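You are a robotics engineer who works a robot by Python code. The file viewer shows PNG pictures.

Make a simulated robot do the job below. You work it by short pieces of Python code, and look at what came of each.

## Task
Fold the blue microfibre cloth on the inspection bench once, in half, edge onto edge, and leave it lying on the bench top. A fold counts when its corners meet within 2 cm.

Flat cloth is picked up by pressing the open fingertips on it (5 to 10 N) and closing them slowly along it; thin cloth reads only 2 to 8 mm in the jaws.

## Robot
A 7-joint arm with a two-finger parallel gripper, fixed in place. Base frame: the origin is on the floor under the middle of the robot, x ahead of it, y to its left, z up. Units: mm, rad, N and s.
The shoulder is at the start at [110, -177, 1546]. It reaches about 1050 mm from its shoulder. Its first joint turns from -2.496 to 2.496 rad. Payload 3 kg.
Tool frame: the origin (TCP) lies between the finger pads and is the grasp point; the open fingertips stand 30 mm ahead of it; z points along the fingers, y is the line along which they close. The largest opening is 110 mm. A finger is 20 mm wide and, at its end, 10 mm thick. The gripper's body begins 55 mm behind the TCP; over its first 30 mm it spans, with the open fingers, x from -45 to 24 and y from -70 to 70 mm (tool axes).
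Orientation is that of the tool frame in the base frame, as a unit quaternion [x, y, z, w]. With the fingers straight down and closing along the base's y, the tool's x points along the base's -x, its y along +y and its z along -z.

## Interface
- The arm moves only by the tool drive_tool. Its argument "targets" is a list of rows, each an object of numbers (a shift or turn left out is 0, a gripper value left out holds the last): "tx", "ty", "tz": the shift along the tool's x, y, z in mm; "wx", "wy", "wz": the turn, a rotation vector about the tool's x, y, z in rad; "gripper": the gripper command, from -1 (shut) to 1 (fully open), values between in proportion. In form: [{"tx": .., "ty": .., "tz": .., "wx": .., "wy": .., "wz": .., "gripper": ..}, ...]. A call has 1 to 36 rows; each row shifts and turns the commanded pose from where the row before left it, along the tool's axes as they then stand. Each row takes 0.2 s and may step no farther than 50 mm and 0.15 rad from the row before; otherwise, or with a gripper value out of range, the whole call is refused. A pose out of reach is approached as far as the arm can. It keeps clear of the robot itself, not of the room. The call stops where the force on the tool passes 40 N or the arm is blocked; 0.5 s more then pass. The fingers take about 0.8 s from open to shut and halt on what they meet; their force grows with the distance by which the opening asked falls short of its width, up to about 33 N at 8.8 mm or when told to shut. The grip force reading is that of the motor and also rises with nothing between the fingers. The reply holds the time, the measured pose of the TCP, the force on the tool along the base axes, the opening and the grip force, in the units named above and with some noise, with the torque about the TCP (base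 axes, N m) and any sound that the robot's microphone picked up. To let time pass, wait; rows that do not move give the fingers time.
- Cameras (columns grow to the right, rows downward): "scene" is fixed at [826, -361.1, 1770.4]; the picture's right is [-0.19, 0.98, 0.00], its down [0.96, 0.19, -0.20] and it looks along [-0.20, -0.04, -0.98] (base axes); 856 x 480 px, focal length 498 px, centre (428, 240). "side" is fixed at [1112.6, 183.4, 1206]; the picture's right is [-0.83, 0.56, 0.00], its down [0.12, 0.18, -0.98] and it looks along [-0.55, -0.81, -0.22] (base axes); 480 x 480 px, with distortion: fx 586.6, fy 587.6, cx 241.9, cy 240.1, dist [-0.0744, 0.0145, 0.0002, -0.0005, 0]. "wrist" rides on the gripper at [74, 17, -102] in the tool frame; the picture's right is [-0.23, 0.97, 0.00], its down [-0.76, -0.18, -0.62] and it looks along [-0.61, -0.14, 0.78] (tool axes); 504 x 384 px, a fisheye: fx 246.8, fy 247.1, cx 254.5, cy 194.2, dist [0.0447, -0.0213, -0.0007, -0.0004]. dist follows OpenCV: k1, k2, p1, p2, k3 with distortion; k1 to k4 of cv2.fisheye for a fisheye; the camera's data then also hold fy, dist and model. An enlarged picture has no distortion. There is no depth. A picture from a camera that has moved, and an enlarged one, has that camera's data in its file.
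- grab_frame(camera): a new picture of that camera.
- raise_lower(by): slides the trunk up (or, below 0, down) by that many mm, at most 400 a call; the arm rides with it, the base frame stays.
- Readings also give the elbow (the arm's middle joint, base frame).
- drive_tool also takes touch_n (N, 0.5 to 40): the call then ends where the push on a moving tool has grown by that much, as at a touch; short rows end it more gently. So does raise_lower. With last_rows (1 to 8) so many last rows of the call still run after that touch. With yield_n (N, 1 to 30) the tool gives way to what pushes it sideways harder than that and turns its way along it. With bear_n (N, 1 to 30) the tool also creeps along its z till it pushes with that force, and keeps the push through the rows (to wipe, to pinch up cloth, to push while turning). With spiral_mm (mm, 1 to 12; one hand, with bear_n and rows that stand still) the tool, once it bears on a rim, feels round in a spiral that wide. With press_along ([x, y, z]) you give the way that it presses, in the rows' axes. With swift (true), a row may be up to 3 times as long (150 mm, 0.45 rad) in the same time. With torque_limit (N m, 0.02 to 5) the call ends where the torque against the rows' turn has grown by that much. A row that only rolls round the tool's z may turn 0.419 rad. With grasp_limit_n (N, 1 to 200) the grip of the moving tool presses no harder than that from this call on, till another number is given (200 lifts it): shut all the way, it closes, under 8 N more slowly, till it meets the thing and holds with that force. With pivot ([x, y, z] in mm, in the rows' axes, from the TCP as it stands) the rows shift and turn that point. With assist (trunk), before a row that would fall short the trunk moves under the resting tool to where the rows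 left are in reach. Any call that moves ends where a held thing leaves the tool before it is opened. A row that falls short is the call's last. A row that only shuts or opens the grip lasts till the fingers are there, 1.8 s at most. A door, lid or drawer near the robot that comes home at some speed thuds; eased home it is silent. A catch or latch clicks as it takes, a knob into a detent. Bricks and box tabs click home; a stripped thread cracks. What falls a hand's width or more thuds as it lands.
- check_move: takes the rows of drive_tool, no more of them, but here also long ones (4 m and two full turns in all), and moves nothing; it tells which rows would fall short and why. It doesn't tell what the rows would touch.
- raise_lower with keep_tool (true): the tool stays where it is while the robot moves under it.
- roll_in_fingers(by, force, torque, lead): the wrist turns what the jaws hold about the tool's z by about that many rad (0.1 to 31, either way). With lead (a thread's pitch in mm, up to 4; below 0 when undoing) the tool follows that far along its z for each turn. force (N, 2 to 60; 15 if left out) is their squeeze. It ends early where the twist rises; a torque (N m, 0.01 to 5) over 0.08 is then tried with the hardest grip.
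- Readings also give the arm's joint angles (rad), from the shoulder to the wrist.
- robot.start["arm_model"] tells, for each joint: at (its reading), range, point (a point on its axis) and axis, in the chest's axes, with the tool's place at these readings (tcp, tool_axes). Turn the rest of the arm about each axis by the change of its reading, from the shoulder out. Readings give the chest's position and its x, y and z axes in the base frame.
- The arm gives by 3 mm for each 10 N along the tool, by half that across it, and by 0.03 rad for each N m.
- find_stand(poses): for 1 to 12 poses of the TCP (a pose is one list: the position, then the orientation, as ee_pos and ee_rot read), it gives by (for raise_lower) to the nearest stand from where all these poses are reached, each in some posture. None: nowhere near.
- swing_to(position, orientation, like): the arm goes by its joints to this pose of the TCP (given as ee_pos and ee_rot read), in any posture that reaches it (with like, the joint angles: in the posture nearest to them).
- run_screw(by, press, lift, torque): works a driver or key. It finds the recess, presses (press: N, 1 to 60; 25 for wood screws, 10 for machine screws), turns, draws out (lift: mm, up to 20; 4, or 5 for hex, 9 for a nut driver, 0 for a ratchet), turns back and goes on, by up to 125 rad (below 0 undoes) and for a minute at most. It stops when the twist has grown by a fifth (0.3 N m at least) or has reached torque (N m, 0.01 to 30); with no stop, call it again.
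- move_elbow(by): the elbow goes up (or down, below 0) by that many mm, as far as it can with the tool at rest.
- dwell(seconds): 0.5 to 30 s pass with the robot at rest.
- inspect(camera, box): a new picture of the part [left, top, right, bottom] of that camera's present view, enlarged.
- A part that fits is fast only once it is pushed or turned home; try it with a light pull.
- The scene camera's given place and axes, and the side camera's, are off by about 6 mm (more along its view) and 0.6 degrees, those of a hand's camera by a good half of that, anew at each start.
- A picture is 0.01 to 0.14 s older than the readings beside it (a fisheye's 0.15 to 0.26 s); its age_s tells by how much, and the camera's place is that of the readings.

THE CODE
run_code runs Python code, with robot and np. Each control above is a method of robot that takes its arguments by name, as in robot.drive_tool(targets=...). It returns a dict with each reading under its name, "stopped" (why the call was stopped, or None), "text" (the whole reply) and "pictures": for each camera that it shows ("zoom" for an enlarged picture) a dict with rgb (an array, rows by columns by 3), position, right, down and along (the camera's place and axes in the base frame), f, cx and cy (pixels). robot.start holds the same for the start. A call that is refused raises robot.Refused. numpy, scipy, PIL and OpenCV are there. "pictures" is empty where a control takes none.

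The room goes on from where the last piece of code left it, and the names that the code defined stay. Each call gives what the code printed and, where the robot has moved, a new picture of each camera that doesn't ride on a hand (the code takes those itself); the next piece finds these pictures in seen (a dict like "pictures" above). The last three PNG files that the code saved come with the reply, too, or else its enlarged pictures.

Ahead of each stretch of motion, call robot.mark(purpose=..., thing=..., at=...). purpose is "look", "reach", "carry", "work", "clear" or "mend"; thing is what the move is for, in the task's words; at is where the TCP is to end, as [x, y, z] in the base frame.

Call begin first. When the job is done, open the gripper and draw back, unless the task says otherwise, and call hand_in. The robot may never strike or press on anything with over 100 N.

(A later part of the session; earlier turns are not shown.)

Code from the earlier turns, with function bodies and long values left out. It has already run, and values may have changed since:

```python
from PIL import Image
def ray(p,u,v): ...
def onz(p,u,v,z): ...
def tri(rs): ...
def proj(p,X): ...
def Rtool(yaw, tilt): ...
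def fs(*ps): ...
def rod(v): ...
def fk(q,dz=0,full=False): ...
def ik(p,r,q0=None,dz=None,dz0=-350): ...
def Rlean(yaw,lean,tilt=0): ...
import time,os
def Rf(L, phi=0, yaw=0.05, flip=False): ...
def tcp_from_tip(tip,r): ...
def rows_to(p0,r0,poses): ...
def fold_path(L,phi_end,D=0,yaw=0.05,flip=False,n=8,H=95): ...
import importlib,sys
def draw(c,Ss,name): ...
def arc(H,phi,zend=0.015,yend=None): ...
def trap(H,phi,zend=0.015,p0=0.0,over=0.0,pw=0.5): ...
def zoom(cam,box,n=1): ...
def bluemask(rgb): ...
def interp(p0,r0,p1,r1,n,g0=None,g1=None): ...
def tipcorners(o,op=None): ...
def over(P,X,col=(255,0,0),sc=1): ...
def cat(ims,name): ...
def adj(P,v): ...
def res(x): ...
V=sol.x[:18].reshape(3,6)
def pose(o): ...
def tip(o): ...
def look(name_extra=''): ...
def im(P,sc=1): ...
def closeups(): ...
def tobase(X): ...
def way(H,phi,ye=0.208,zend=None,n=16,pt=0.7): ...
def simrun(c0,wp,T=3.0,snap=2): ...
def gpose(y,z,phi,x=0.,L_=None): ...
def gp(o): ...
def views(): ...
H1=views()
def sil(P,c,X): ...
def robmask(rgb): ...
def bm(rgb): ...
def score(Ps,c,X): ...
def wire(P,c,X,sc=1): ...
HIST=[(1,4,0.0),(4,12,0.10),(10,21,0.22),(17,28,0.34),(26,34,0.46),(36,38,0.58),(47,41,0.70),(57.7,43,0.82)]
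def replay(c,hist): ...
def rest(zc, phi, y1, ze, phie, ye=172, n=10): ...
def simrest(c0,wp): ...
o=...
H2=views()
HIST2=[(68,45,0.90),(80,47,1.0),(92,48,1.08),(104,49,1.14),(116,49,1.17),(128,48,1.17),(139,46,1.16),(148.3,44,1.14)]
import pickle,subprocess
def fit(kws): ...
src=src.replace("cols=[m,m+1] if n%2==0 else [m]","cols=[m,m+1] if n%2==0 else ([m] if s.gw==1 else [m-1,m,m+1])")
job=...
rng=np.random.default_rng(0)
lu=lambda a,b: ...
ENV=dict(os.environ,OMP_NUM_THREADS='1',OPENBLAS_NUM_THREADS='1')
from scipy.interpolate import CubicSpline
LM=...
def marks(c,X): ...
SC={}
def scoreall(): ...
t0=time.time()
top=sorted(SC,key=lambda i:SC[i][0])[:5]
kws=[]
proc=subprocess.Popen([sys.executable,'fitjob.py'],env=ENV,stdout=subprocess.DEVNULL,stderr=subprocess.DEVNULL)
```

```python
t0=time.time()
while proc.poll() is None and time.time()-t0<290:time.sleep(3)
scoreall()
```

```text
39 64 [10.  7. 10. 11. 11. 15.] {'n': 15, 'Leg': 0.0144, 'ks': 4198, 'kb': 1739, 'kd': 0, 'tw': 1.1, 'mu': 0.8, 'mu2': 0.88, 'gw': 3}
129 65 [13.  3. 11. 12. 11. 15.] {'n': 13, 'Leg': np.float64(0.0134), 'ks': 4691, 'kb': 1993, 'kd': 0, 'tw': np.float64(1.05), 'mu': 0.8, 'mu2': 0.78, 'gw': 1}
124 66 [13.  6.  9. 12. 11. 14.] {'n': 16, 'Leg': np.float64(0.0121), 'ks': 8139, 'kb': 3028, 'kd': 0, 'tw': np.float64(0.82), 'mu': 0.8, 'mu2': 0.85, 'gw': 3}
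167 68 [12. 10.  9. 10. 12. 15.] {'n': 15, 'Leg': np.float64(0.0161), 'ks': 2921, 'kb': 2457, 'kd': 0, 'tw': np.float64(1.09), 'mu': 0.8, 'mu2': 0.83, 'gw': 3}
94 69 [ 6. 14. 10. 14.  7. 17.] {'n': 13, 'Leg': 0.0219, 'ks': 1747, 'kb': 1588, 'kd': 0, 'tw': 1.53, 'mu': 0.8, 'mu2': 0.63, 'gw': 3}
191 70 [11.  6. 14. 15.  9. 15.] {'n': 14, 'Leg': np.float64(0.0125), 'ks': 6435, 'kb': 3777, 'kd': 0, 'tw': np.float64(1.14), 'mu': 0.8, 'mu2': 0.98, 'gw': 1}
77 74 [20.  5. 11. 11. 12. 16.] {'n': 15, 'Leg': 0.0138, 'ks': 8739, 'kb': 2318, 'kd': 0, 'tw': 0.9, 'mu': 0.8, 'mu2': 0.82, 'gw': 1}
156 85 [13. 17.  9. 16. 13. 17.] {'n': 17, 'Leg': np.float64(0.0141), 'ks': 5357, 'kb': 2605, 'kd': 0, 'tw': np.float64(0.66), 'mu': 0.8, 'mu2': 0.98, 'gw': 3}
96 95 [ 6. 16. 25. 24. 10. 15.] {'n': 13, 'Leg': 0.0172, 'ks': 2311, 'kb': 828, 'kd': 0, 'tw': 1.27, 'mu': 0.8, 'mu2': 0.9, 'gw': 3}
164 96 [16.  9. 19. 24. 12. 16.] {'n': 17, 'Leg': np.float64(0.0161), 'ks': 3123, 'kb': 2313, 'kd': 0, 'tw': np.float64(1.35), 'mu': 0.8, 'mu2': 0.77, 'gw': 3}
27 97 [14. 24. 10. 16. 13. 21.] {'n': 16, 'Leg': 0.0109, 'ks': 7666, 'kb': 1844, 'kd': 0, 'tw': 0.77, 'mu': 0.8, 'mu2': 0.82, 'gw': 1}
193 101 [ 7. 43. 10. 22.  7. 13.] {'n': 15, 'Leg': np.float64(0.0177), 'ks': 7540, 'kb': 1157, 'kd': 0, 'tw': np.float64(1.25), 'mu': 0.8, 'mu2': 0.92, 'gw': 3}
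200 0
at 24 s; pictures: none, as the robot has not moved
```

```python
job='''
import sys,pickle,numpy as np,cloth3,os
from multiprocessing import Pool
def f(a):
    i,name,wp=a
    c=pickle.load(open('fits/%s.pk'%i,'rb'))[3]
    if len(c.g)==3:c.g=np.r_[c.g,0]
    S=[]
    for k in wp:
        y,z,ph,T=k[:4];x=k[4] if len(k)>4 else 0
        c.go((0.0355+y/1000,z/1000,ph,x/1000),T);S.append(c.x.copy())
    c.hold(0.3);e0=c.err();S.append(c.x.copy());c.free(0.15);S.append(c.x.copy());c.free(0.75);S.append(c.x.copy());n=c.n
    return i,name,e0,c.err(),(c.x-c.x0).reshape(n,n,3)[n//2,-1,1]*1000,S,c.T
if __name__=='__main__':
    with Pool(2) as P:pickle.dump(P.map(f,pickle.load(open('man.pk','rb')),1),open('manres.pk','wb'))
'''
open('manjob.py','w').write(job)
def trial(mans,ens):
    pickle.dump([(i,k,v) for k,v in mans.items() for i in ens],open('man.pk','wb'));t0=time.time()
    rr=subprocess.run([sys.executable,'manjob.py'],capture_output=True,text=True,env=ENV);print(rr.stderr[-500:],round(time.time()-t0))
    RES=pickle.load(open('manres.pk','rb'))
    for k in mans:
        print(k,' | '.join('%d,%d:%d,%d,%d'%(e0[0,1],e0[2,1],e[0,1],e[1,1],e[2,1])+(' x%d'%np.abs(e[:,0]).max() if np.abs(e[:,0]).max()>6 else '') for i,nm,e0,e,sl,S_,T_ in RES if nm==k))
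    return RES
ENS=[39,129,124,167,94,191,77,193]
mans={'plain':[(172,35,1.1,0.6)],'low':[(172,12,0.75,0.8)],'lowfirst':[(152,12,0.75,0.6),(174,12,0.75,0.5)],
'turn':[(160,62,1.55,0.8),(172,58,1.5,0.4)],'turnlow':[(160,62,1.55,0.8),(175,35,1.1,0.6)],'over':[(195,35,1.1,1.0)],'overlow':[(195,12,0.75,1.0)],
'high':[(150,85,1.6,0.8),(172,45,1.25,0.8)],'sway':[(160,40,1.14,0.5,30),(165,38,1.14,0.8,-30),(172,35,1.1,0.5,0)],
'fast':[(175,35,1.1,0.08)]}
RES=trial(mans,ENS)
```

```text
163
plain -6,-6:-5,-10,-5 | -47,-47:7,6,7 | 1,0:0,-10,-1 | -7,-7:-8,-12,-8 | 2,2:1,0,1 | 3,3:-3,-6,-4 | 3,3:0,-4,0 | 0,0:-4,-7,-4
low -10,-10:-10,-10,-10 | -72,-72:0,1,0 | -6,-8:-7,-9,-8 | -14,-14:-15,-13,-15 | -7,-7:-3,0,-3 | -3,-3:-6,-7,-6 | -6,-6:-7,-8,-7 | -6,-6:-6,-7,-6
lowfirst -13,-13:-12,-10,-12 | -71,-71:1,2,1 | -11,-11:-10,-11,-10 | -17,-17:-16,-12,-16 | -10,-10:-5,0,-5 | -6,-89:-7,-7,-7 | -9,-9:-11,-11,-11 | -8,-8:-7,-7,-7
turn 0,0:1,-27,1 x31 | 10,10:5,-5,5 x6 | 5,3:6,-48,2 x32 | -4,-4:-1,-30,-1 x26 | 1,1:-3,-9,-3 | 5,-96:2,0,-67 x55 | 7,7:6,-20,7 x30 | 4,4:1,-30,1 x17
turnlow 0,0:1,-19,1 x19 | 11,11:9,6,9 | 5,5:4,-12,4 x18 | -3,-3:-2,-21,-2 x15 | 0,0:1,0,1 | 6,-105:6,-9,-104 x53 | 8,8:3,-3,3 | 3,3:0,-5,0
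over 15,15:18,13,18 | 23,23:21,17,21 | 15,12:17,10,13 | 7,7:12,11,12 | 17,17:20,18,20 | 18,18:20,16,19 | 18,18:17,14,17 | 21,21:21,17,21
overlow 6,6:11,14,11 | 17,17:17,16,17 | 5,1:6,4,2 | -1,-1:3,9,3 | 10,10:16,19,16 | 10,11:14,14,14 | 11,11:12,12,12 | 9,9:14,15,14
high 4,4:2,-54,2 x59 | 13,13:11,-10,10 x24 | 14,6:14,-21,4 x57 | -2,-2:-3,-59,-3 x54 | 0,0:-3,-6,-3 | 10,-90:9,-5,4 x25 | 14,14:13,-15,12 x32 | 9,9:6,-13,5 x26
sway 1,15:1,-16,16 x38 | 13,21:14,0,21 x22 | 14,18:12,-37,16 x39 | -3,12:-1,-19,12 x31 | 0,0:-2,4,0 x14 | 16,-104:16,0,-11 x16 | 16,17:14,-27,15 x33 | 16,21:15,-7,19 x34
fast -84,-84:0,1,0 | -106,-106:-102,0,-102 x61 | -63,-52:-1,-3,-1 | -72,-72:-4,-3,-4 | -55,-55:-4,-3,-4 | -66,-67:-3,-3,-3 | -79,-79:7,7,7 | 7,7:1,-1,1
at 24 s; pictures: none, as the robot has not moved
```

```python
p,r=pose(o)
wp=[(154,42,1.13),(161,39,1.11),(167,36.5,1.08),(172,34.5,1.06),(175,33.5,1.05)]
ps=[gpose(*k) for k in wp]
c=robot.check_move(targets=rows_to(p,r,ps));print(c['text'])
if c['text'].startswith('every'):
    o=robot.drive_tool(targets=rows_to(p,r,ps));print(o['text'],gp(o))
H3=views();o_h3=o
```

```text
every row is in reach
time_s: 25.1
ee_pos: [800.0, -389.1, 947.9]
ee_rot: [-0.217, 0.79, -0.453, 0.351]
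ft_force: [0.2, 1.0, 0.4]
torque: [-0.02, -0.05, 0.0]
opening: 4.2
finger_force: 32.7
joint angles: [-0.045, 0.175, 0.159, 0.365, -0.449, -0.33, -0.454]
elbow: [416.9, -238.0, 963.4]
joints allow a turn about the tool's z of: [3.665, -2.967]
trunk travel left (down, up): [-699.0, 191.0]
chest position: [2.4, -2.0, 1307.4]
chest axes: [[1.0, 0.0, -0.0018], [0.0, 1.0, 0.0017], [0.0018, -0.0017, 1.0]] [ -0.27 175.35  31.61]
at 25 s; pictures: scene, side, a.png, b.png, c.png
```

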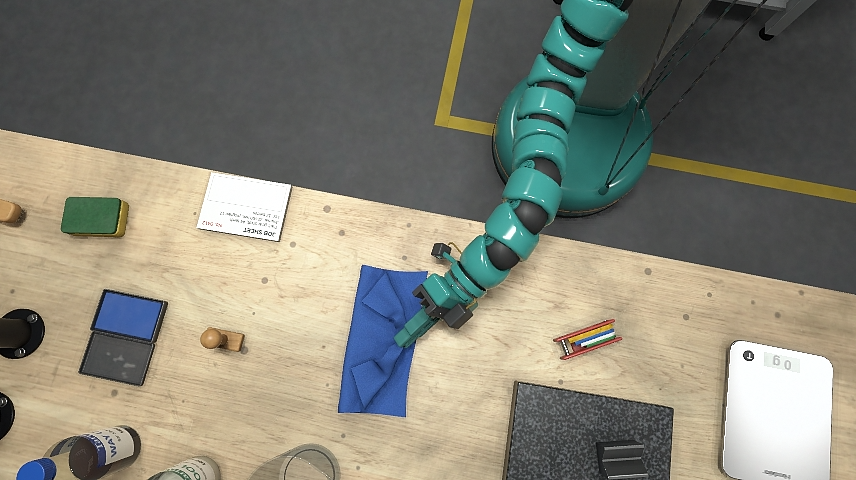

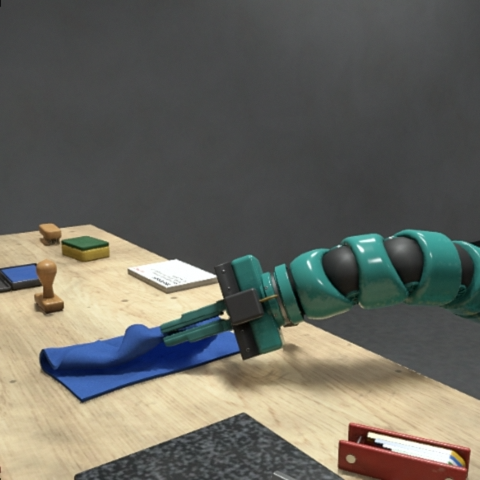

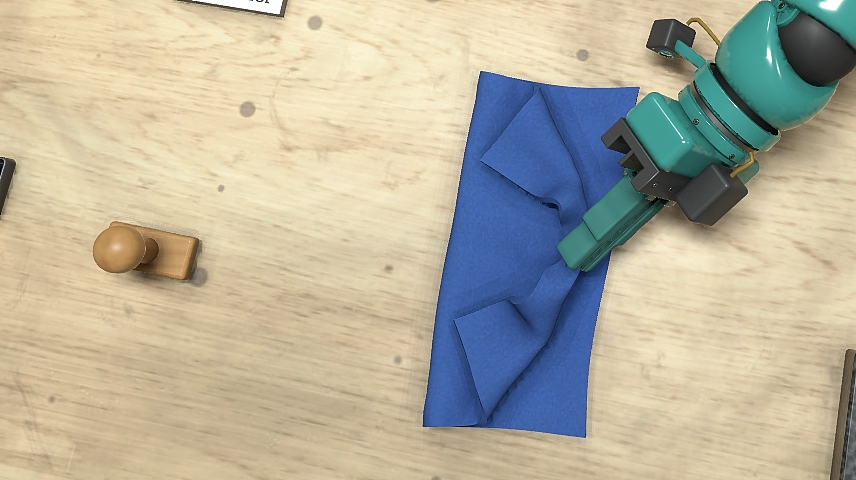

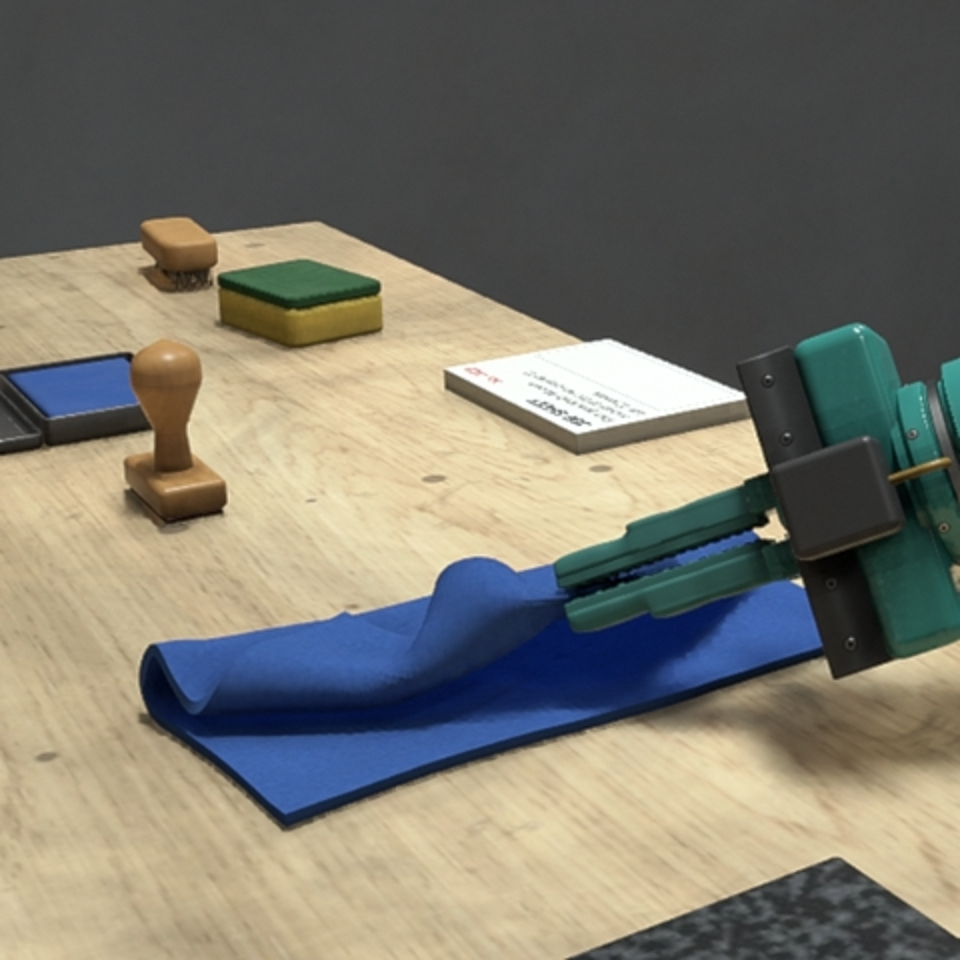

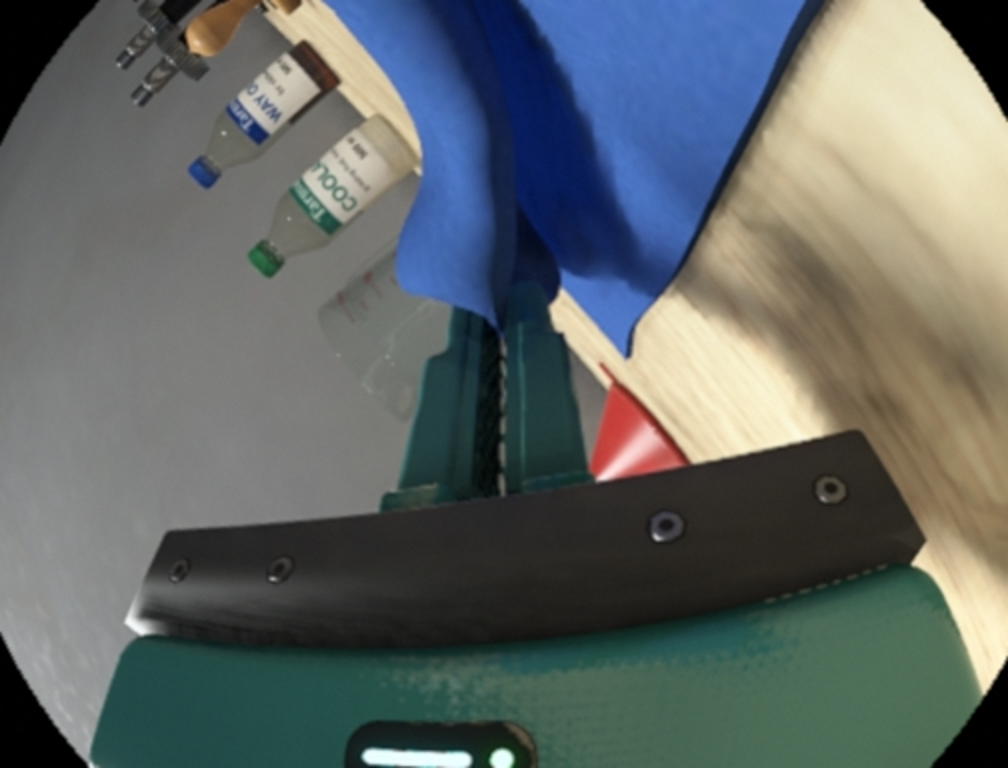

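```python
A,B,Wc=look();print('change',np.abs(A['rgb']-H3[0]['rgb']).max(2).__gt__(40).sum())
cat([im(zoom('scene',[345,255,425,345])),im(zoom('scene',[325,335,405,425]))],'a.png')
cat([im(zoom('side',[25,315,105,395])),im(zoom('side',[95,295,175,375]))],'b.png')
HIST3=[(154,41,1.13),(161,38,1.11),(167,35,1.08),(172,33,1.06),(175.3,31.6,1.05)]
job='''
import sys,pickle,numpy as np,cloth3,os
from multiprocessing import Pool
HIST=%r
HIST2=%r
HIST3=%r
def replay(c,hist):
    for y,z,f in hist:c.go((0.0355+y/1000,z/1000,f),0.2)
    c.hold(0.4)
def f(a):
    i,kw=a
    try:
        c=cloth3.Cloth(**kw);c.pinch();X0=c.x.copy();replay(c,HIST);X1=c.x.copy();replay(c,HIST2);X2=c.x.copy()
        if c.err()[[0,2],1].max()>-70:return
        replay(c,HIST3)
        pickle.dump((kw,X1,X2,c),open('fits/%%d.pk'%%i,'wb'))
    except Exception as e:print(e)
if __name__=='__main__':
    kws=pickle.load(open('kws.pk','rb'))
    with Pool(2) as P:P.map(f,kws,1)
'''%(HIST,HIST2,HIST3)
open('fitjob.py','w').write(job)
kws=[]
for i in range(1000,1200):
    kws.append((i,dict(n=int(rng.choice([13,14,15,16,17,18,19])),Leg=round(rng.uniform(0.007,0.02),4),ks=round(lu(1500,30000)),kb=round(lu(600,6000)),kd=0,tw=round(lu(0.15,1.5),2),mu=0.8,mu2=round(rng.uniform(0.5,1.4),2),gw=int(rng.choice([1,3])),damp=round(lu(3,20),1))))
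pickle.dump(kws,open('kws.pk','wb'));proc=subprocess.Popen([sys.executable,'fitjob.py'],env=ENV,stdout=subprocess.DEVNULL,stderr=subprocess.DEVNULL)
LM3=dict(c=np.array([(481,161),(454,320)]),fold=np.array([(481,71),(423,426)]),cre=np.array([(539,89),(487,424)]))
SC={}
def scoreall(k=12):
    for fn in os.listdir('fits'):
        i=int(fn[:-3])
        if i in SC or i<1000:continue
        try:kw,X1,X2,c=pickle.load(open('fits/'+fn,'rb'))
        except Exception:continue
        n=c.n
        if not np.isfinite(c.x).all():continue
        cc=lambda X:proj(H1[0],tobase(X).reshape(n,n,3)[[0,-1],0]);F2,C2=marks(c,X2);F3,C3=marks(c,c.x)
        e=[np.linalg.norm(u-v,axis=1).mean() for u,v in((cc(X1),LM['c1']),(cc(X2),LM['c2']),(F2,LM['fold']),(C2,LM['cre']),(cc(c.x),LM3['c']),(F3,LM3['fold']),(C3,LM3['cre']))]+[score(H1[1:2],c,X1)[0]/200,score(H2[1:2],c,X2)[0]/100,score(H3[1:2],c,c.x)[0]/100]
        SC[i]=(sum(e),np.array(e).round(0).astype(int),kw)
    for i in sorted(SC,key=lambda i:SC[i][0])[:k]:print(i,round(SC[i][0]),SC[i][1],{a:float(b) for a,b in SC[i][2].items() if a not in('kd','mu')})
    print(len(SC),proc.poll())
def wait(T=280):
    t0=time.time()
    while proc.poll() is None and time.time()-t0<T:time.sleep(3)
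wait();print(proc.poll())
```

```text
change 0
None
at 25 s; pictures: a.png, b.png
```

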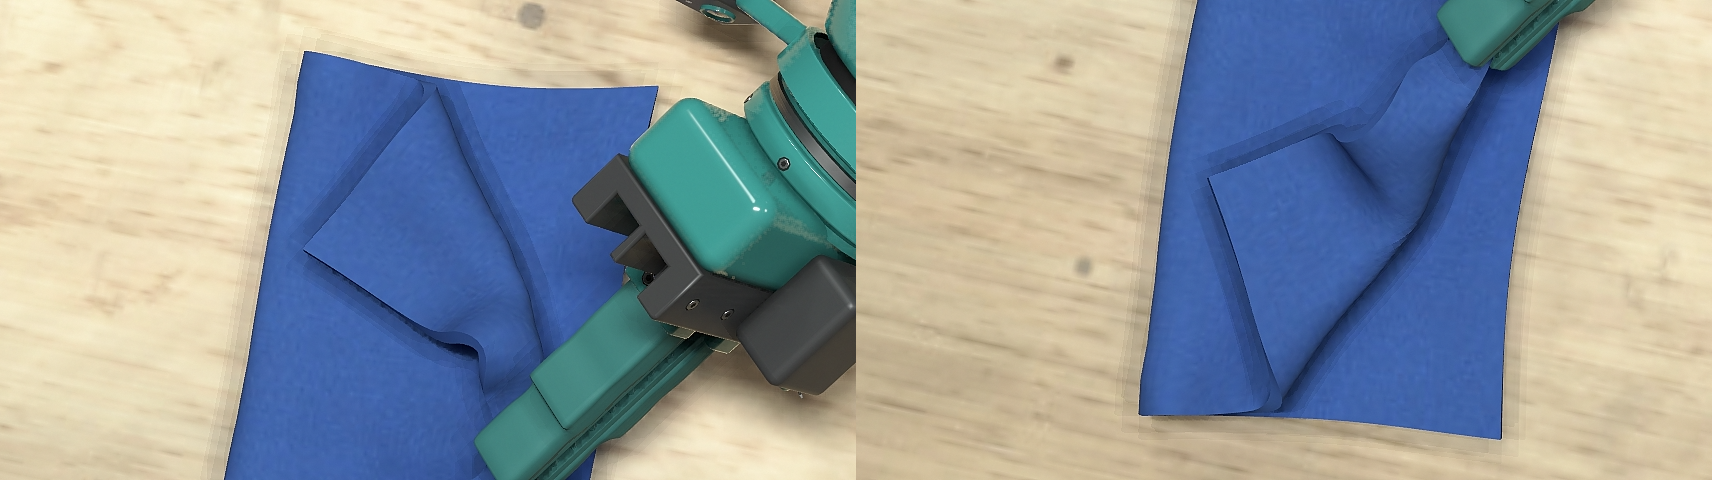

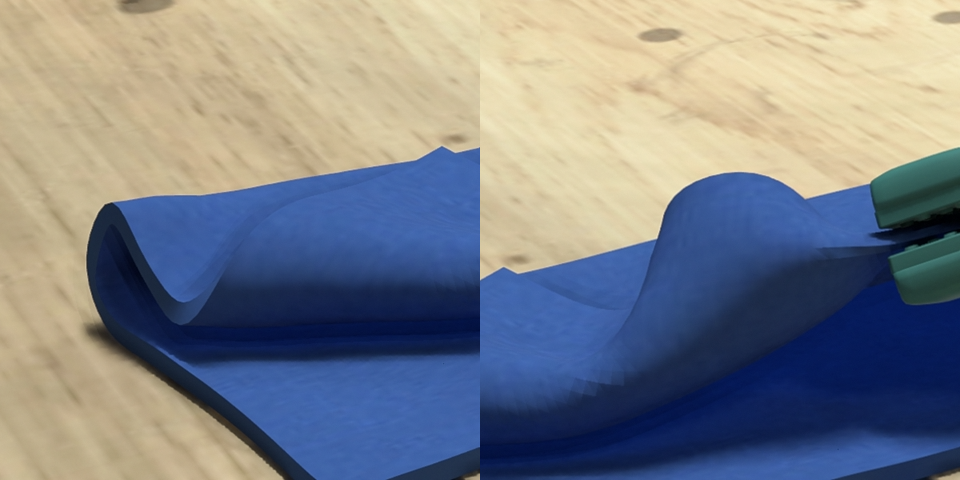

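```python
wait();print(proc.poll())
```

```text
None
at 25 s; pictures: none, as the robot has not moved
```

```python
wait();scoreall()
```

```text
1059 141 [21  9 10 10 28 11 12 14 17  9] {'n': 19.0, 'Leg': 0.0071, 'ks': 23095.0, 'kb': 4159.0, 'tw': 0.19, 'mu2': 1.12, 'gw': 1.0, 'damp': 7.6}
1020 143 [15  7  9 12 36 11 16 11 16 10] {'n': 19.0, 'Leg': 0.013, 'ks': 14947.0, 'kb': 4835.0, 'tw': 0.37, 'mu2': 1.33, 'gw': 3.0, 'damp': 10.9}
1094 147 [17  5 13 23 16 17 14 17 17 10] {'n': 18.0, 'Leg': 0.0072, 'ks': 7283.0, 'kb': 1621.0, 'tw': 0.27, 'mu2': 1.3, 'gw': 3.0, 'damp': 5.8}
1084 158 [25 24  9 22  8 12 15 15 19 10] {'n': 19.0, 'Leg': 0.0092, 'ks': 13059.0, 'kb': 4692.0, 'tw': 0.96, 'mu2': 0.62, 'gw': 1.0, 'damp': 17.0}
1050 165 [18  5  9 10 46 10 20 16 23  9] {'n': 18.0, 'Leg': 0.0071, 'ks': 14694.0, 'kb': 2541.0, 'tw': 1.33, 'mu2': 1.34, 'gw': 3.0, 'damp': 6.7}
1021 170 [16  9 17 21 35 14 14 15 20 11] {'n': 16.0, 'Leg': 0.0129, 'ks': 5640.0, 'kb': 1265.0, 'tw': 0.29, 'mu2': 0.94, 'gw': 3.0, 'damp': 6.5}
1038 171 [16 25 11 17 31 10 14 16 21 10] {'n': 17.0, 'Leg': 0.0092, 'ks': 18780.0, 'kb': 1688.0, 'tw': 0.54, 'mu2': 1.19, 'gw': 1.0, 'damp': 7.4}
1079 176 [19 18 10 18 38 10 22 14 18  9] {'n': 15.0, 'Leg': 0.0112, 'ks': 6068.0, 'kb': 2226.0, 'tw': 0.55, 'mu2': 0.99, 'gw': 1.0, 'damp': 8.8}
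1088 176 [17 12 15 18 42 10 20 15 17 10] {'n': 15.0, 'Leg': 0.0092, 'ks': 8376.0, 'kb': 1429.0, 'tw': 0.16, 'mu2': 0.69, 'gw': 1.0, 'damp': 7.4}
1047 178 [20 30 10 39  8 11 14 15 22  9] {'n': 18.0, 'Leg': 0.0106, 'ks': 7727.0, 'kb': 3789.0, 'tw': 0.27, 'mu2': 0.77, 'gw': 3.0, 'damp': 6.6}
1061 184 [18 10 10 14 56 13 23 16 16  9] {'n': 18.0, 'Leg': 0.0113, 'ks': 9263.0, 'kb': 2029.0, 'tw': 1.36, 'mu2': 1.23, 'gw': 1.0, 'damp': 12.3}
1160 188 [19 29 10 39 24 11 10 14 22  9] {'n': 18.0, 'Leg': 0.0112, 'ks': 8842.0, 'kb': 4368.0, 'tw': 0.25, 'mu2': 0.83, 'gw': 1.0, 'damp': 5.1}
121 None
at 25 s; pictures: none, as the robot has not moved
```

```python
wait(100);scoreall()
ENS=sorted(SC,key=lambda i:SC[i][0])[:6]
job=open('manjob.py').read().replace("pickle.dump(P.map(f,pickle.load(open('man.pk','rb')),1),open('manres.pk','wb'))","R=P.map(f,pickle.load(open('man.pk','rb')),1);pickle.dump(R,open('manres.pk','wb'))").replace("c.free(0.75)","c.free(1.1)")
open('manjob.py','w').write(job)
def start_trial(mans,ens):
    global proc
    pickle.dump([(i,k,v) for k,v in mans.items() for i in ens],open('man.pk','wb'))
    proc=subprocess.Popen([sys.executable,'manjob.py'],env=ENV,stdout=subprocess.DEVNULL,stderr=subprocess.DEVNULL)
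def show_trial(mans):
    RES=pickle.load(open('manres.pk','rb'))
    for k in mans:
        print(k,' | '.join('%d,%d:%d,%d,%d'%(e0[0,1],e0[2,1],e[0,1],e[1,1],e[2,1])+(' x%d'%np.abs(e[:,0]).max() if np.abs(e[:,0]).max()>6 else '')+(' s%d'%sl if abs(sl)>4 else '') for i,nm,e0,e,sl,S_,T_ in RES if nm==k))
    return RES
mans={'release':[],'low':[(175,8,0.65,0.8)],'turn':[(172,60,1.55,0.8)],'turnlow':[(170,62,1.6,0.8),(175,32,1.05,0.6)],
'over':[(200,32,1.05,0.8),(175,32,1.05,0.8)],'sway':[(175,32,1.05,0.6,30),(175,32,1.05,1.0,-30),(175,32,1.05,0.6,0)],
'back':[(120,25,0.95,0.8),(175,25,0.95,0.8)],'backlow':[(110,10,0.7,0.8),(175,10,0.7,0.8)],'flick':[(130,40,1.1,0.6),(175,35,1.1,0.1)],
'high':[(130,100,1.9,1.0),(175,45,1.25,1.0)]}
if proc.poll() is not None:start_trial(mans,ENS)
wait(180);print(proc.poll())
```

```text
1059 141 [21  9 10 10 28 11 12 14 17  9] {'n': 19.0, 'Leg': 0.0071, 'ks': 23095.0, 'kb': 4159.0, 'tw': 0.19, 'mu2': 1.12, 'gw': 1.0, 'damp': 7.6}
1192 141 [14  5 10 10 28 14 11 16 19 16] {'n': 19.0, 'Leg': 0.0096, 'ks': 15478.0, 'kb': 2016.0, 'tw': 0.31, 'mu2': 1.11, 'gw': 3.0, 'damp': 13.5}
1020 143 [15  7  9 12 36 11 16 11 16 10] {'n': 19.0, 'Leg': 0.013, 'ks': 14947.0, 'kb': 4835.0, 'tw': 0.37, 'mu2': 1.33, 'gw': 3.0, 'damp': 10.9}
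1094 147 [17  5 13 23 16 17 14 17 17 10] {'n': 18.0, 'Leg': 0.0072, 'ks': 7283.0, 'kb': 1621.0, 'tw': 0.27, 'mu2': 1.3, 'gw': 3.0, 'damp': 5.8}
1084 158 [25 24  9 22  8 12 15 15 19 10] {'n': 19.0, 'Leg': 0.0092, 'ks': 13059.0, 'kb': 4692.0, 'tw': 0.96, 'mu2': 0.62, 'gw': 1.0, 'damp': 17.0}
1050 165 [18  5  9 10 46 10 20 16 23  9] {'n': 18.0, 'Leg': 0.0071, 'ks': 14694.0, 'kb': 2541.0, 'tw': 1.33, 'mu2': 1.34, 'gw': 3.0, 'damp': 6.7}
1021 170 [16  9 17 21 35 14 14 15 20 11] {'n': 16.0, 'Leg': 0.0129, 'ks': 5640.0, 'kb': 1265.0, 'tw': 0.29, 'mu2': 0.94, 'gw': 3.0, 'damp': 6.5}
1038 171 [16 25 11 17 31 10 14 16 21 10] {'n': 17.0, 'Leg': 0.0092, 'ks': 18780.0, 'kb': 1688.0, 'tw': 0.54, 'mu2': 1.19, 'gw': 1.0, 'damp': 7.4}
1079 176 [19 18 10 18 38 10 22 14 18  9] {'n': 15.0, 'Leg': 0.0112, 'ks': 6068.0, 'kb': 2226.0, 'tw': 0.55, 'mu2': 0.99, 'gw': 1.0, 'damp': 8.8}
1088 176 [17 12 15 18 42 10 20 15 17 10] {'n': 15.0, 'Leg': 0.0092, 'ks': 8376.0, 'kb': 1429.0, 'tw': 0.16, 'mu2': 0.69, 'gw': 1.0, 'damp': 7.4}
1175 177 [14 18 10 13 45 10 21 14 25  9] {'n': 16.0, 'Leg': 0.0091, 'ks': 8325.0, 'kb': 1325.0, 'tw': 0.86, 'mu2': 0.94, 'gw': 3.0, 'damp': 14.3}
1047 178 [20 30 10 39  8 11 14 15 22  9] {'n': 18.0, 'Leg': 0.0106, 'ks': 7727.0, 'kb': 3789.0, 'tw': 0.27, 'mu2': 0.77, 'gw': 3.0, 'damp': 6.6}
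144 None
0
at 25 s; pictures: none, as the robot has not moved
```

```python
wait(280)
if proc.poll() is not None:
    RES=show_trial(mans)
    Ss=[]
    class Cc:pass
    rowsim=[]
    for i,nm,e0,e,sl,S_,T_ in RES:
        if nm=='release':
            cc=Cc();cc.T=T_;draw(cc,[S_],'tmp.png');rowsim.append(np.array(Image.open('tmp.png'))[60:170])
    Image.fromarray(np.vstack(rowsim)).resize((1020,1320)).save('a.png')
```

```text
release 
low -10,-10:-10,-10,-10 | -72,-72:0,1,0 | -6,-8:-7,-9,-8 | -14,-14:-15,-13,-15 | -7,-7:-3,0,-3 | -3,-3:-6,-7,-6 | -6,-6:-7,-8,-7 | -6,-6:-6,-7,-6
turn 0,0:1,-27,1 x31 | 10,10:5,-5,5 x6 | 5,3:6,-48,2 x32 | -4,-4:-1,-30,-1 x26 | 1,1:-3,-9,-3 | 5,-96:2,0,-67 x55 | 7,7:6,-20,7 x30 | 4,4:1,-30,1 x17
turnlow 0,0:1,-19,1 x19 | 11,11:9,6,9 | 5,5:4,-12,4 x18 | -3,-3:-2,-21,-2 x15 | 0,0:1,0,1 | 6,-105:6,-9,-104 x53 | 8,8:3,-3,3 | 3,3:0,-5,0
over 15,15:18,13,18 | 23,23:21,17,21 | 15,12:17,10,13 | 7,7:12,11,12 | 17,17:20,18,20 | 18,18:20,16,19 | 18,18:17,14,17 | 21,21:21,17,21
sway 1,15:1,-16,16 x38 | 13,21:14,0,21 x22 | 14,18:12,-37,16 x39 | -3,12:-1,-19,12 x31 | 0,0:-2,4,0 x14 | 16,-104:16,0,-11 x16 | 16,17:14,-27,15 x33 | 16,21:15,-7,19 x34
back 
backlow 
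flick 
high 4,4:2,-54,2 x59 | 13,13:11,-10,10 x24 | 14,6:14,-21,4 x57 | -2,-2:-3,-59,-3 x54 | 0,0:-3,-6,-3 | 10,-90:9,-5,4 x25 | 14,14:13,-15,12 x32 | 9,9:6,-13,5 x26
Traceback (most recent call last):
  File "code40", line 11, in <module>
    Image.fromarray(np.vstack(rowsim)).resize((1020,1320)).save('a.png')
                    ~~~~~~~~~^^^^^^^^
ValueError: need at least one array to concatenate
at 25 s; pictures: none, as the robot has not moved
```

```python
scoreall(6);ENS=sorted(SC,key=lambda i:SC[i][0])[:6]
start_trial(mans,ENS);wait(290);print(proc.poll())
```

```text
1059 141 [21  9 10 10 28 11 12 14 17  9] {'n': 19.0, 'Leg': 0.0071, 'ks': 23095.0, 'kb': 4159.0, 'tw': 0.19, 'mu2': 1.12, 'gw': 1.0, 'damp': 7.6}
1192 141 [14  5 10 10 28 14 11 16 19 16] {'n': 19.0, 'Leg': 0.0096, 'ks': 15478.0, 'kb': 2016.0, 'tw': 0.31, 'mu2': 1.11, 'gw': 3.0, 'damp': 13.5}
1020 143 [15  7  9 12 36 11 16 11 16 10] {'n': 19.0, 'Leg': 0.013, 'ks': 14947.0, 'kb': 4835.0, 'tw': 0.37, 'mu2': 1.33, 'gw': 3.0, 'damp': 10.9}
1094 147 [17  5 13 23 16 17 14 17 17 10] {'n': 18.0, 'Leg': 0.0072, 'ks': 7283.0, 'kb': 1621.0, 'tw': 0.27, 'mu2': 1.3, 'gw': 3.0, 'damp': 5.8}
1084 158 [25 24  9 22  8 12 15 15 19 10] {'n': 19.0, 'Leg': 0.0092, 'ks': 13059.0, 'kb': 4692.0, 'tw': 0.96, 'mu2': 0.62, 'gw': 1.0, 'damp': 17.0}
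1050 165 [18  5  9 10 46 10 20 16 23  9] {'n': 18.0, 'Leg': 0.0071, 'ks': 14694.0, 'kb': 2541.0, 'tw': 1.33, 'mu2': 1.34, 'gw': 3.0, 'damp': 6.7}
150 0
0
at 25 s; pictures: none, as the robot has not moved
```

```python
wait(280)
def drawres(RES,name,fn='a.png'):
    rowsim=[]
    for i,nm,e0,e,sl,S_,T_ in RES:
        if nm==name:
            cc=Cc();cc.T=T_;draw(cc,[S_],'tmp.png');rowsim.append(np.array(Image.open('tmp.png'))[50:170])
    os.remove('tmp.png');a=np.vstack(rowsim);Image.fromarray(a).resize((int(a.shape[1]*1.5),int(a.shape[0]*1.5))).save(fn)
if proc.poll() is not None:
    RES=show_trial(mans);drawres(RES,'release')
```

```text
release -93,-93:0,0,0 | -95,-95:-1,-5,-1 | -84,-84:1,-2,1 s4 | -100,-98:-6,-8,-3 | -101,-101:0,-2,0 | -88,-88:0,-2,0
low -74,-74:-1,-2,-1 | -94,-94:-6,-10,-6 | 1,1:-1,-7,-1 s4 | -95,-94:-5,-7,-3 | -72,-72:-2,-4,-2 | -80,-84:0,-4,-1
turn -84,-84:6,5,6 | -81,-81:8,0,8 | -70,-70:5,-3,5 s4 | -87,-86:-72,-12,5 x42 | -93,-93:5,3,5 | -68,-67:7,-4,6 x10
turnlow -78,-78:5,4,5 | -74,-74:7,1,7 | 9,9:7,-6,7 s4 | -82,-82:4,-2,2 | -92,-92:5,2,5 | 11,10:9,-11,9 x15
over -67,-67:10,9,10 | -73,-73:16,11,16 | 15,15:9,0,9 s4 | -80,-80:5,2,6 | -81,-81:8,6,8 | -54,-55:15,10,14
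sway 15,18:13,-26,17 x33 | 17,18:16,-23,17 x26 | 15,17:11,-27,15 x31 s4 | -72,-73:7,-11,14 x21 | 10,18:7,-24,17 x31 | 21,19:20,-33,18 x37
back -78,-78:-3,-4,-3 | -90,-90:-6,-9,-6 | -3,-3:-5,-11,-5 s4 | -97,-95:-8,-8,-5 | -83,-83:-4,-5,-4 | -79,-79:-1,-3,-1
backlow -75,-75:-12,-12,-12 | -95,-95:-7,-10,-7 | -45,-45:-6,-10,-6 s4 | -103,-99:-13,-12,-8 | -79,-79:-12,-13,-12 | -83,-84:-2,-5,-3
flick -86,-86:0,0,0 | -90,-90:-4,-8,-4 | -57,-57:0,-4,0 s4 | -93,-91:-3,-6,-1 | -96,-96:0,-2,0 | -78,-79:0,-2,0
high -62,-62:8,-9,8 x16 | -67,-67:-52,-47,-52 x24 | 8,8:6,-63,5 x59 s4 | -79,-78:12,-63,-72 x53 | -80,-80:6,-5,6 x9 | -58,-61:-33,-26,14 x37
at 25 s; pictures: a.png
```

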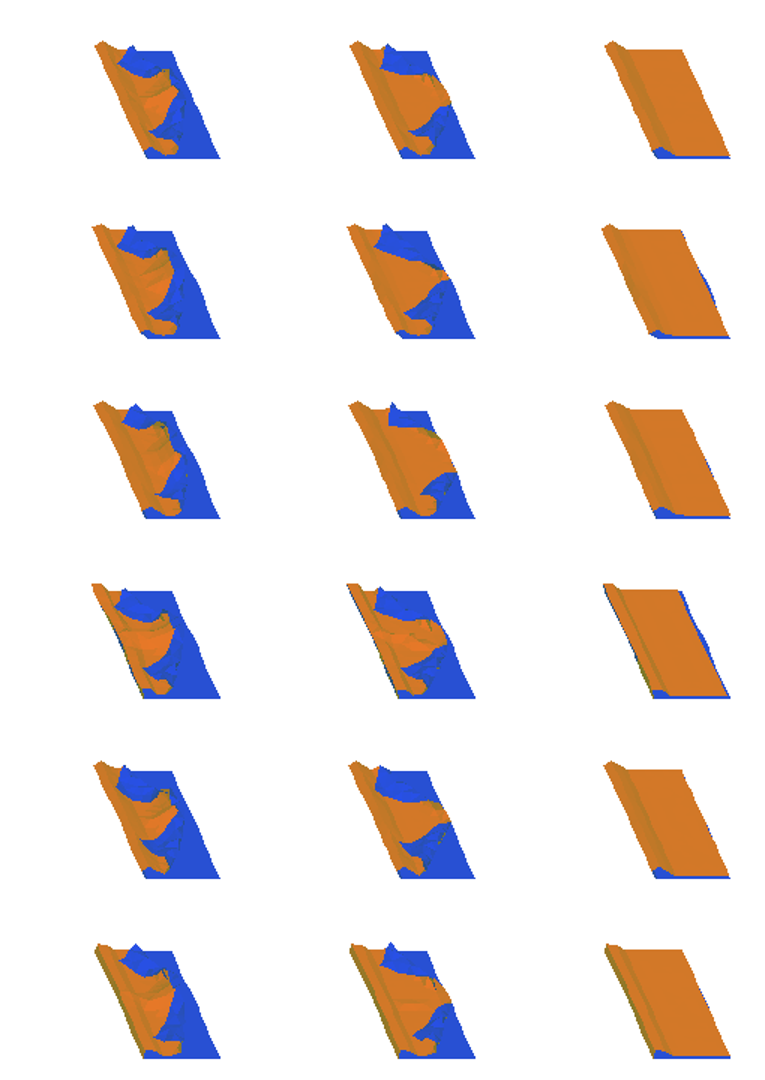

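```python
p,r=pose(o)
robot.mark(purpose='clear',thing='blue microfibre cloth',at=[float(v) for v in gpose(250,75,0.9,-20)[0]])
wp=[(183,33,1.05,-1),(198,35,1.05,-3),(216,39,1.04,-7),(232,48,1.0,-12),(243,60,0.95,-16),(250,72,0.9,-20)]
ps=[gpose(*k) for k in wp]
g=36/55-1
rows=[dict(gripper=g)]+rows_to(p,r,[(a,b,gg) for (a,b),gg in zip(ps,(g,g,g,g+0.1,g+0.25,g+0.4))])
c=robot.check_move(targets=rows);print(c['text'])
if c['text'].startswith('every'):
    o=robot.drive_tool(targets=rows);print(o['text'],gp(o))
H4=views()
```

```text
every row is in reach
time_s: 27.4
ee_pos: [777.6, -318.9, 993.2]
ee_rot: [-0.194, 0.823, -0.388, 0.366]
ft_force: [-0.6, 0.3, 1.7]
torque: [-0.04, 0.03, 0.01]
opening: 57.4
finger_force: 0.1
joint angles: [-0.079, 0.164, 0.115, 0.449, -0.403, -0.445, -0.501]
elbow: [413.0, -202.9, 980.1]
joints allow a turn about the tool's z of: [3.84, -2.967]
trunk travel left (down, up): [-699.0, 191.0]
chest position: [2.4, -1.8, 1307.4]
chest axes: [[1.0, 0.0, -0.0018], [0.0, 1.0, 0.0015], [0.0018, -0.0015, 1.0]] [-18.92 249.15  73.34]
at 27 s; pictures: scene, side, a.png, b.png, c.png
```

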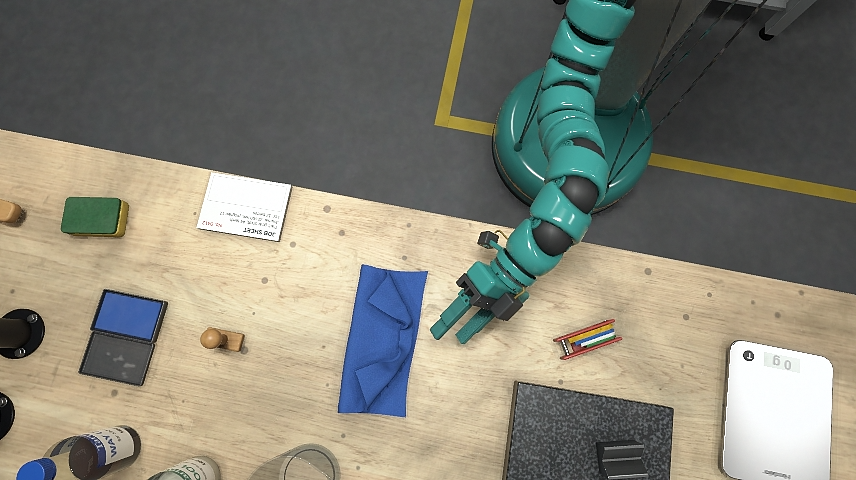

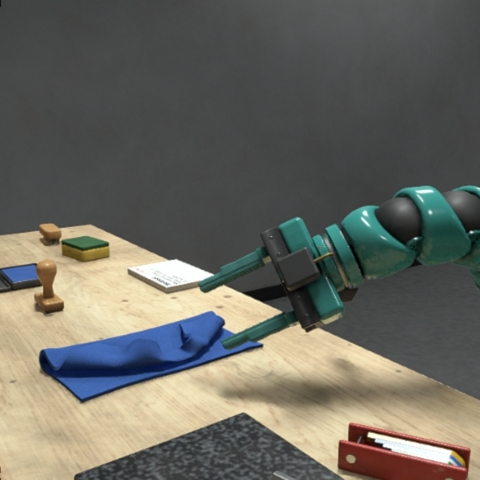

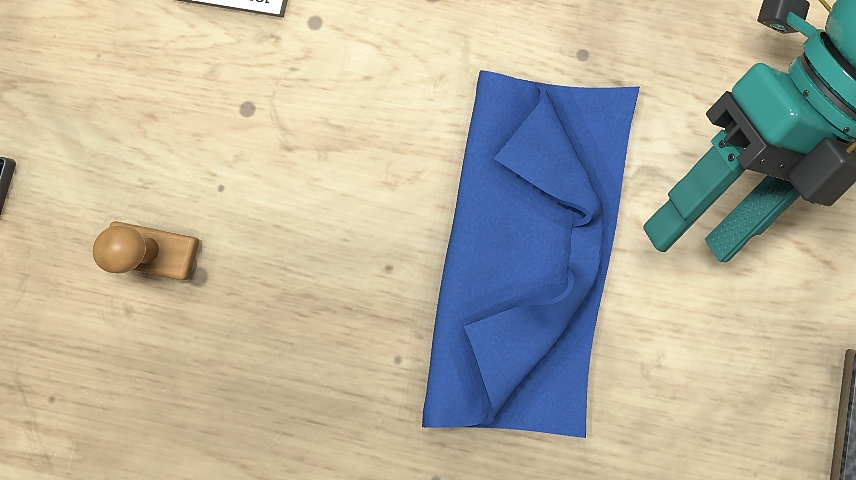

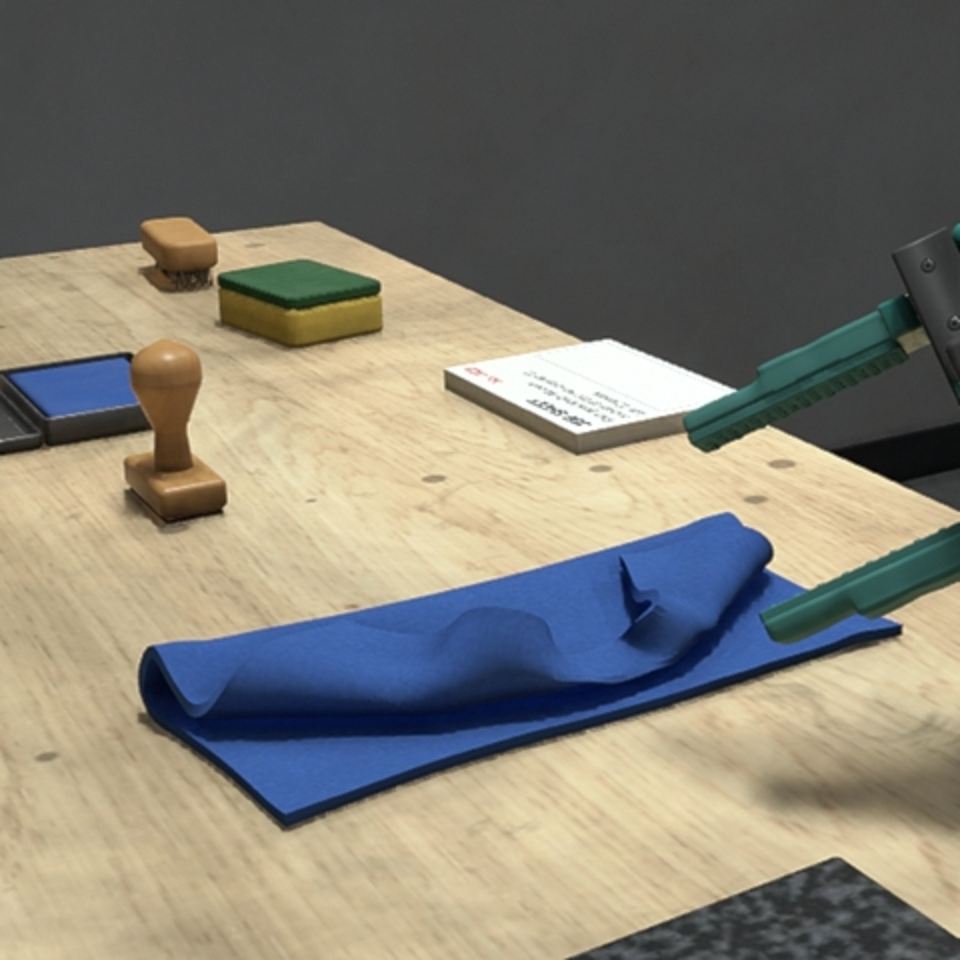

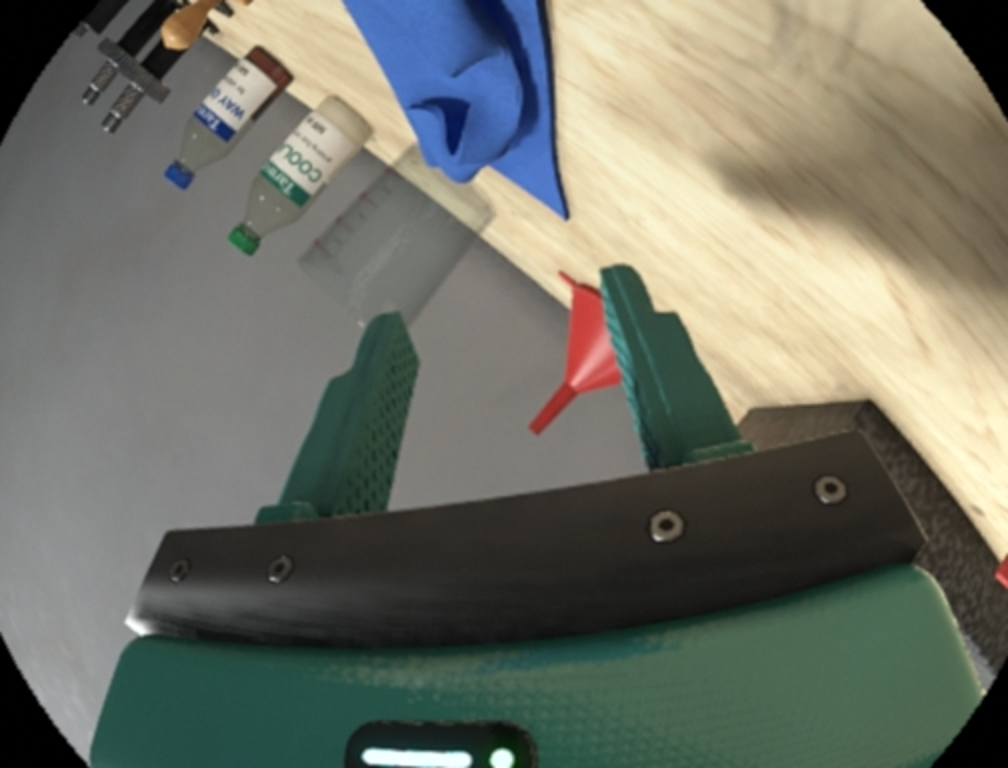

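```python
A,B,Wc=look();print('change',(np.abs(A['rgb']-H4[0]['rgb']).max(2)>40).sum())
T1=adj(zoom('scene',[345,258,435,348],2),V[0]);T2=adj(zoom('scene',[325,330,415,420],2),V[0])
S1=adj(zoom('side',[30,310,120,400],2),V[1]);S2=adj(zoom('side',[100,305,180,385],2),V[1]);S3=adj(zoom('side',[160,290,240,370],2),V[1])
def enh(P,sc=1):
    a=np.clip(P['rgb']/255.,0,1);a=np.clip(a*1.35,0,1)**0.9
    return Image.fromarray((a*255).astype(np.uint8)).resize((int(a.shape[1]*sc),int(a.shape[0]*sc)),Image.BICUBIC)
cat([enh(T1),enh(T2)],'a.png');cat([enh(S1),enh(S2),enh(S3)],'b.png')
enh(Wc).crop((150,0,330,130)).resize((1080,780),Image.BICUBIC).save('c.png')
```

```text
change 0
at 27 s; pictures: a.png, b.png, c.png
```

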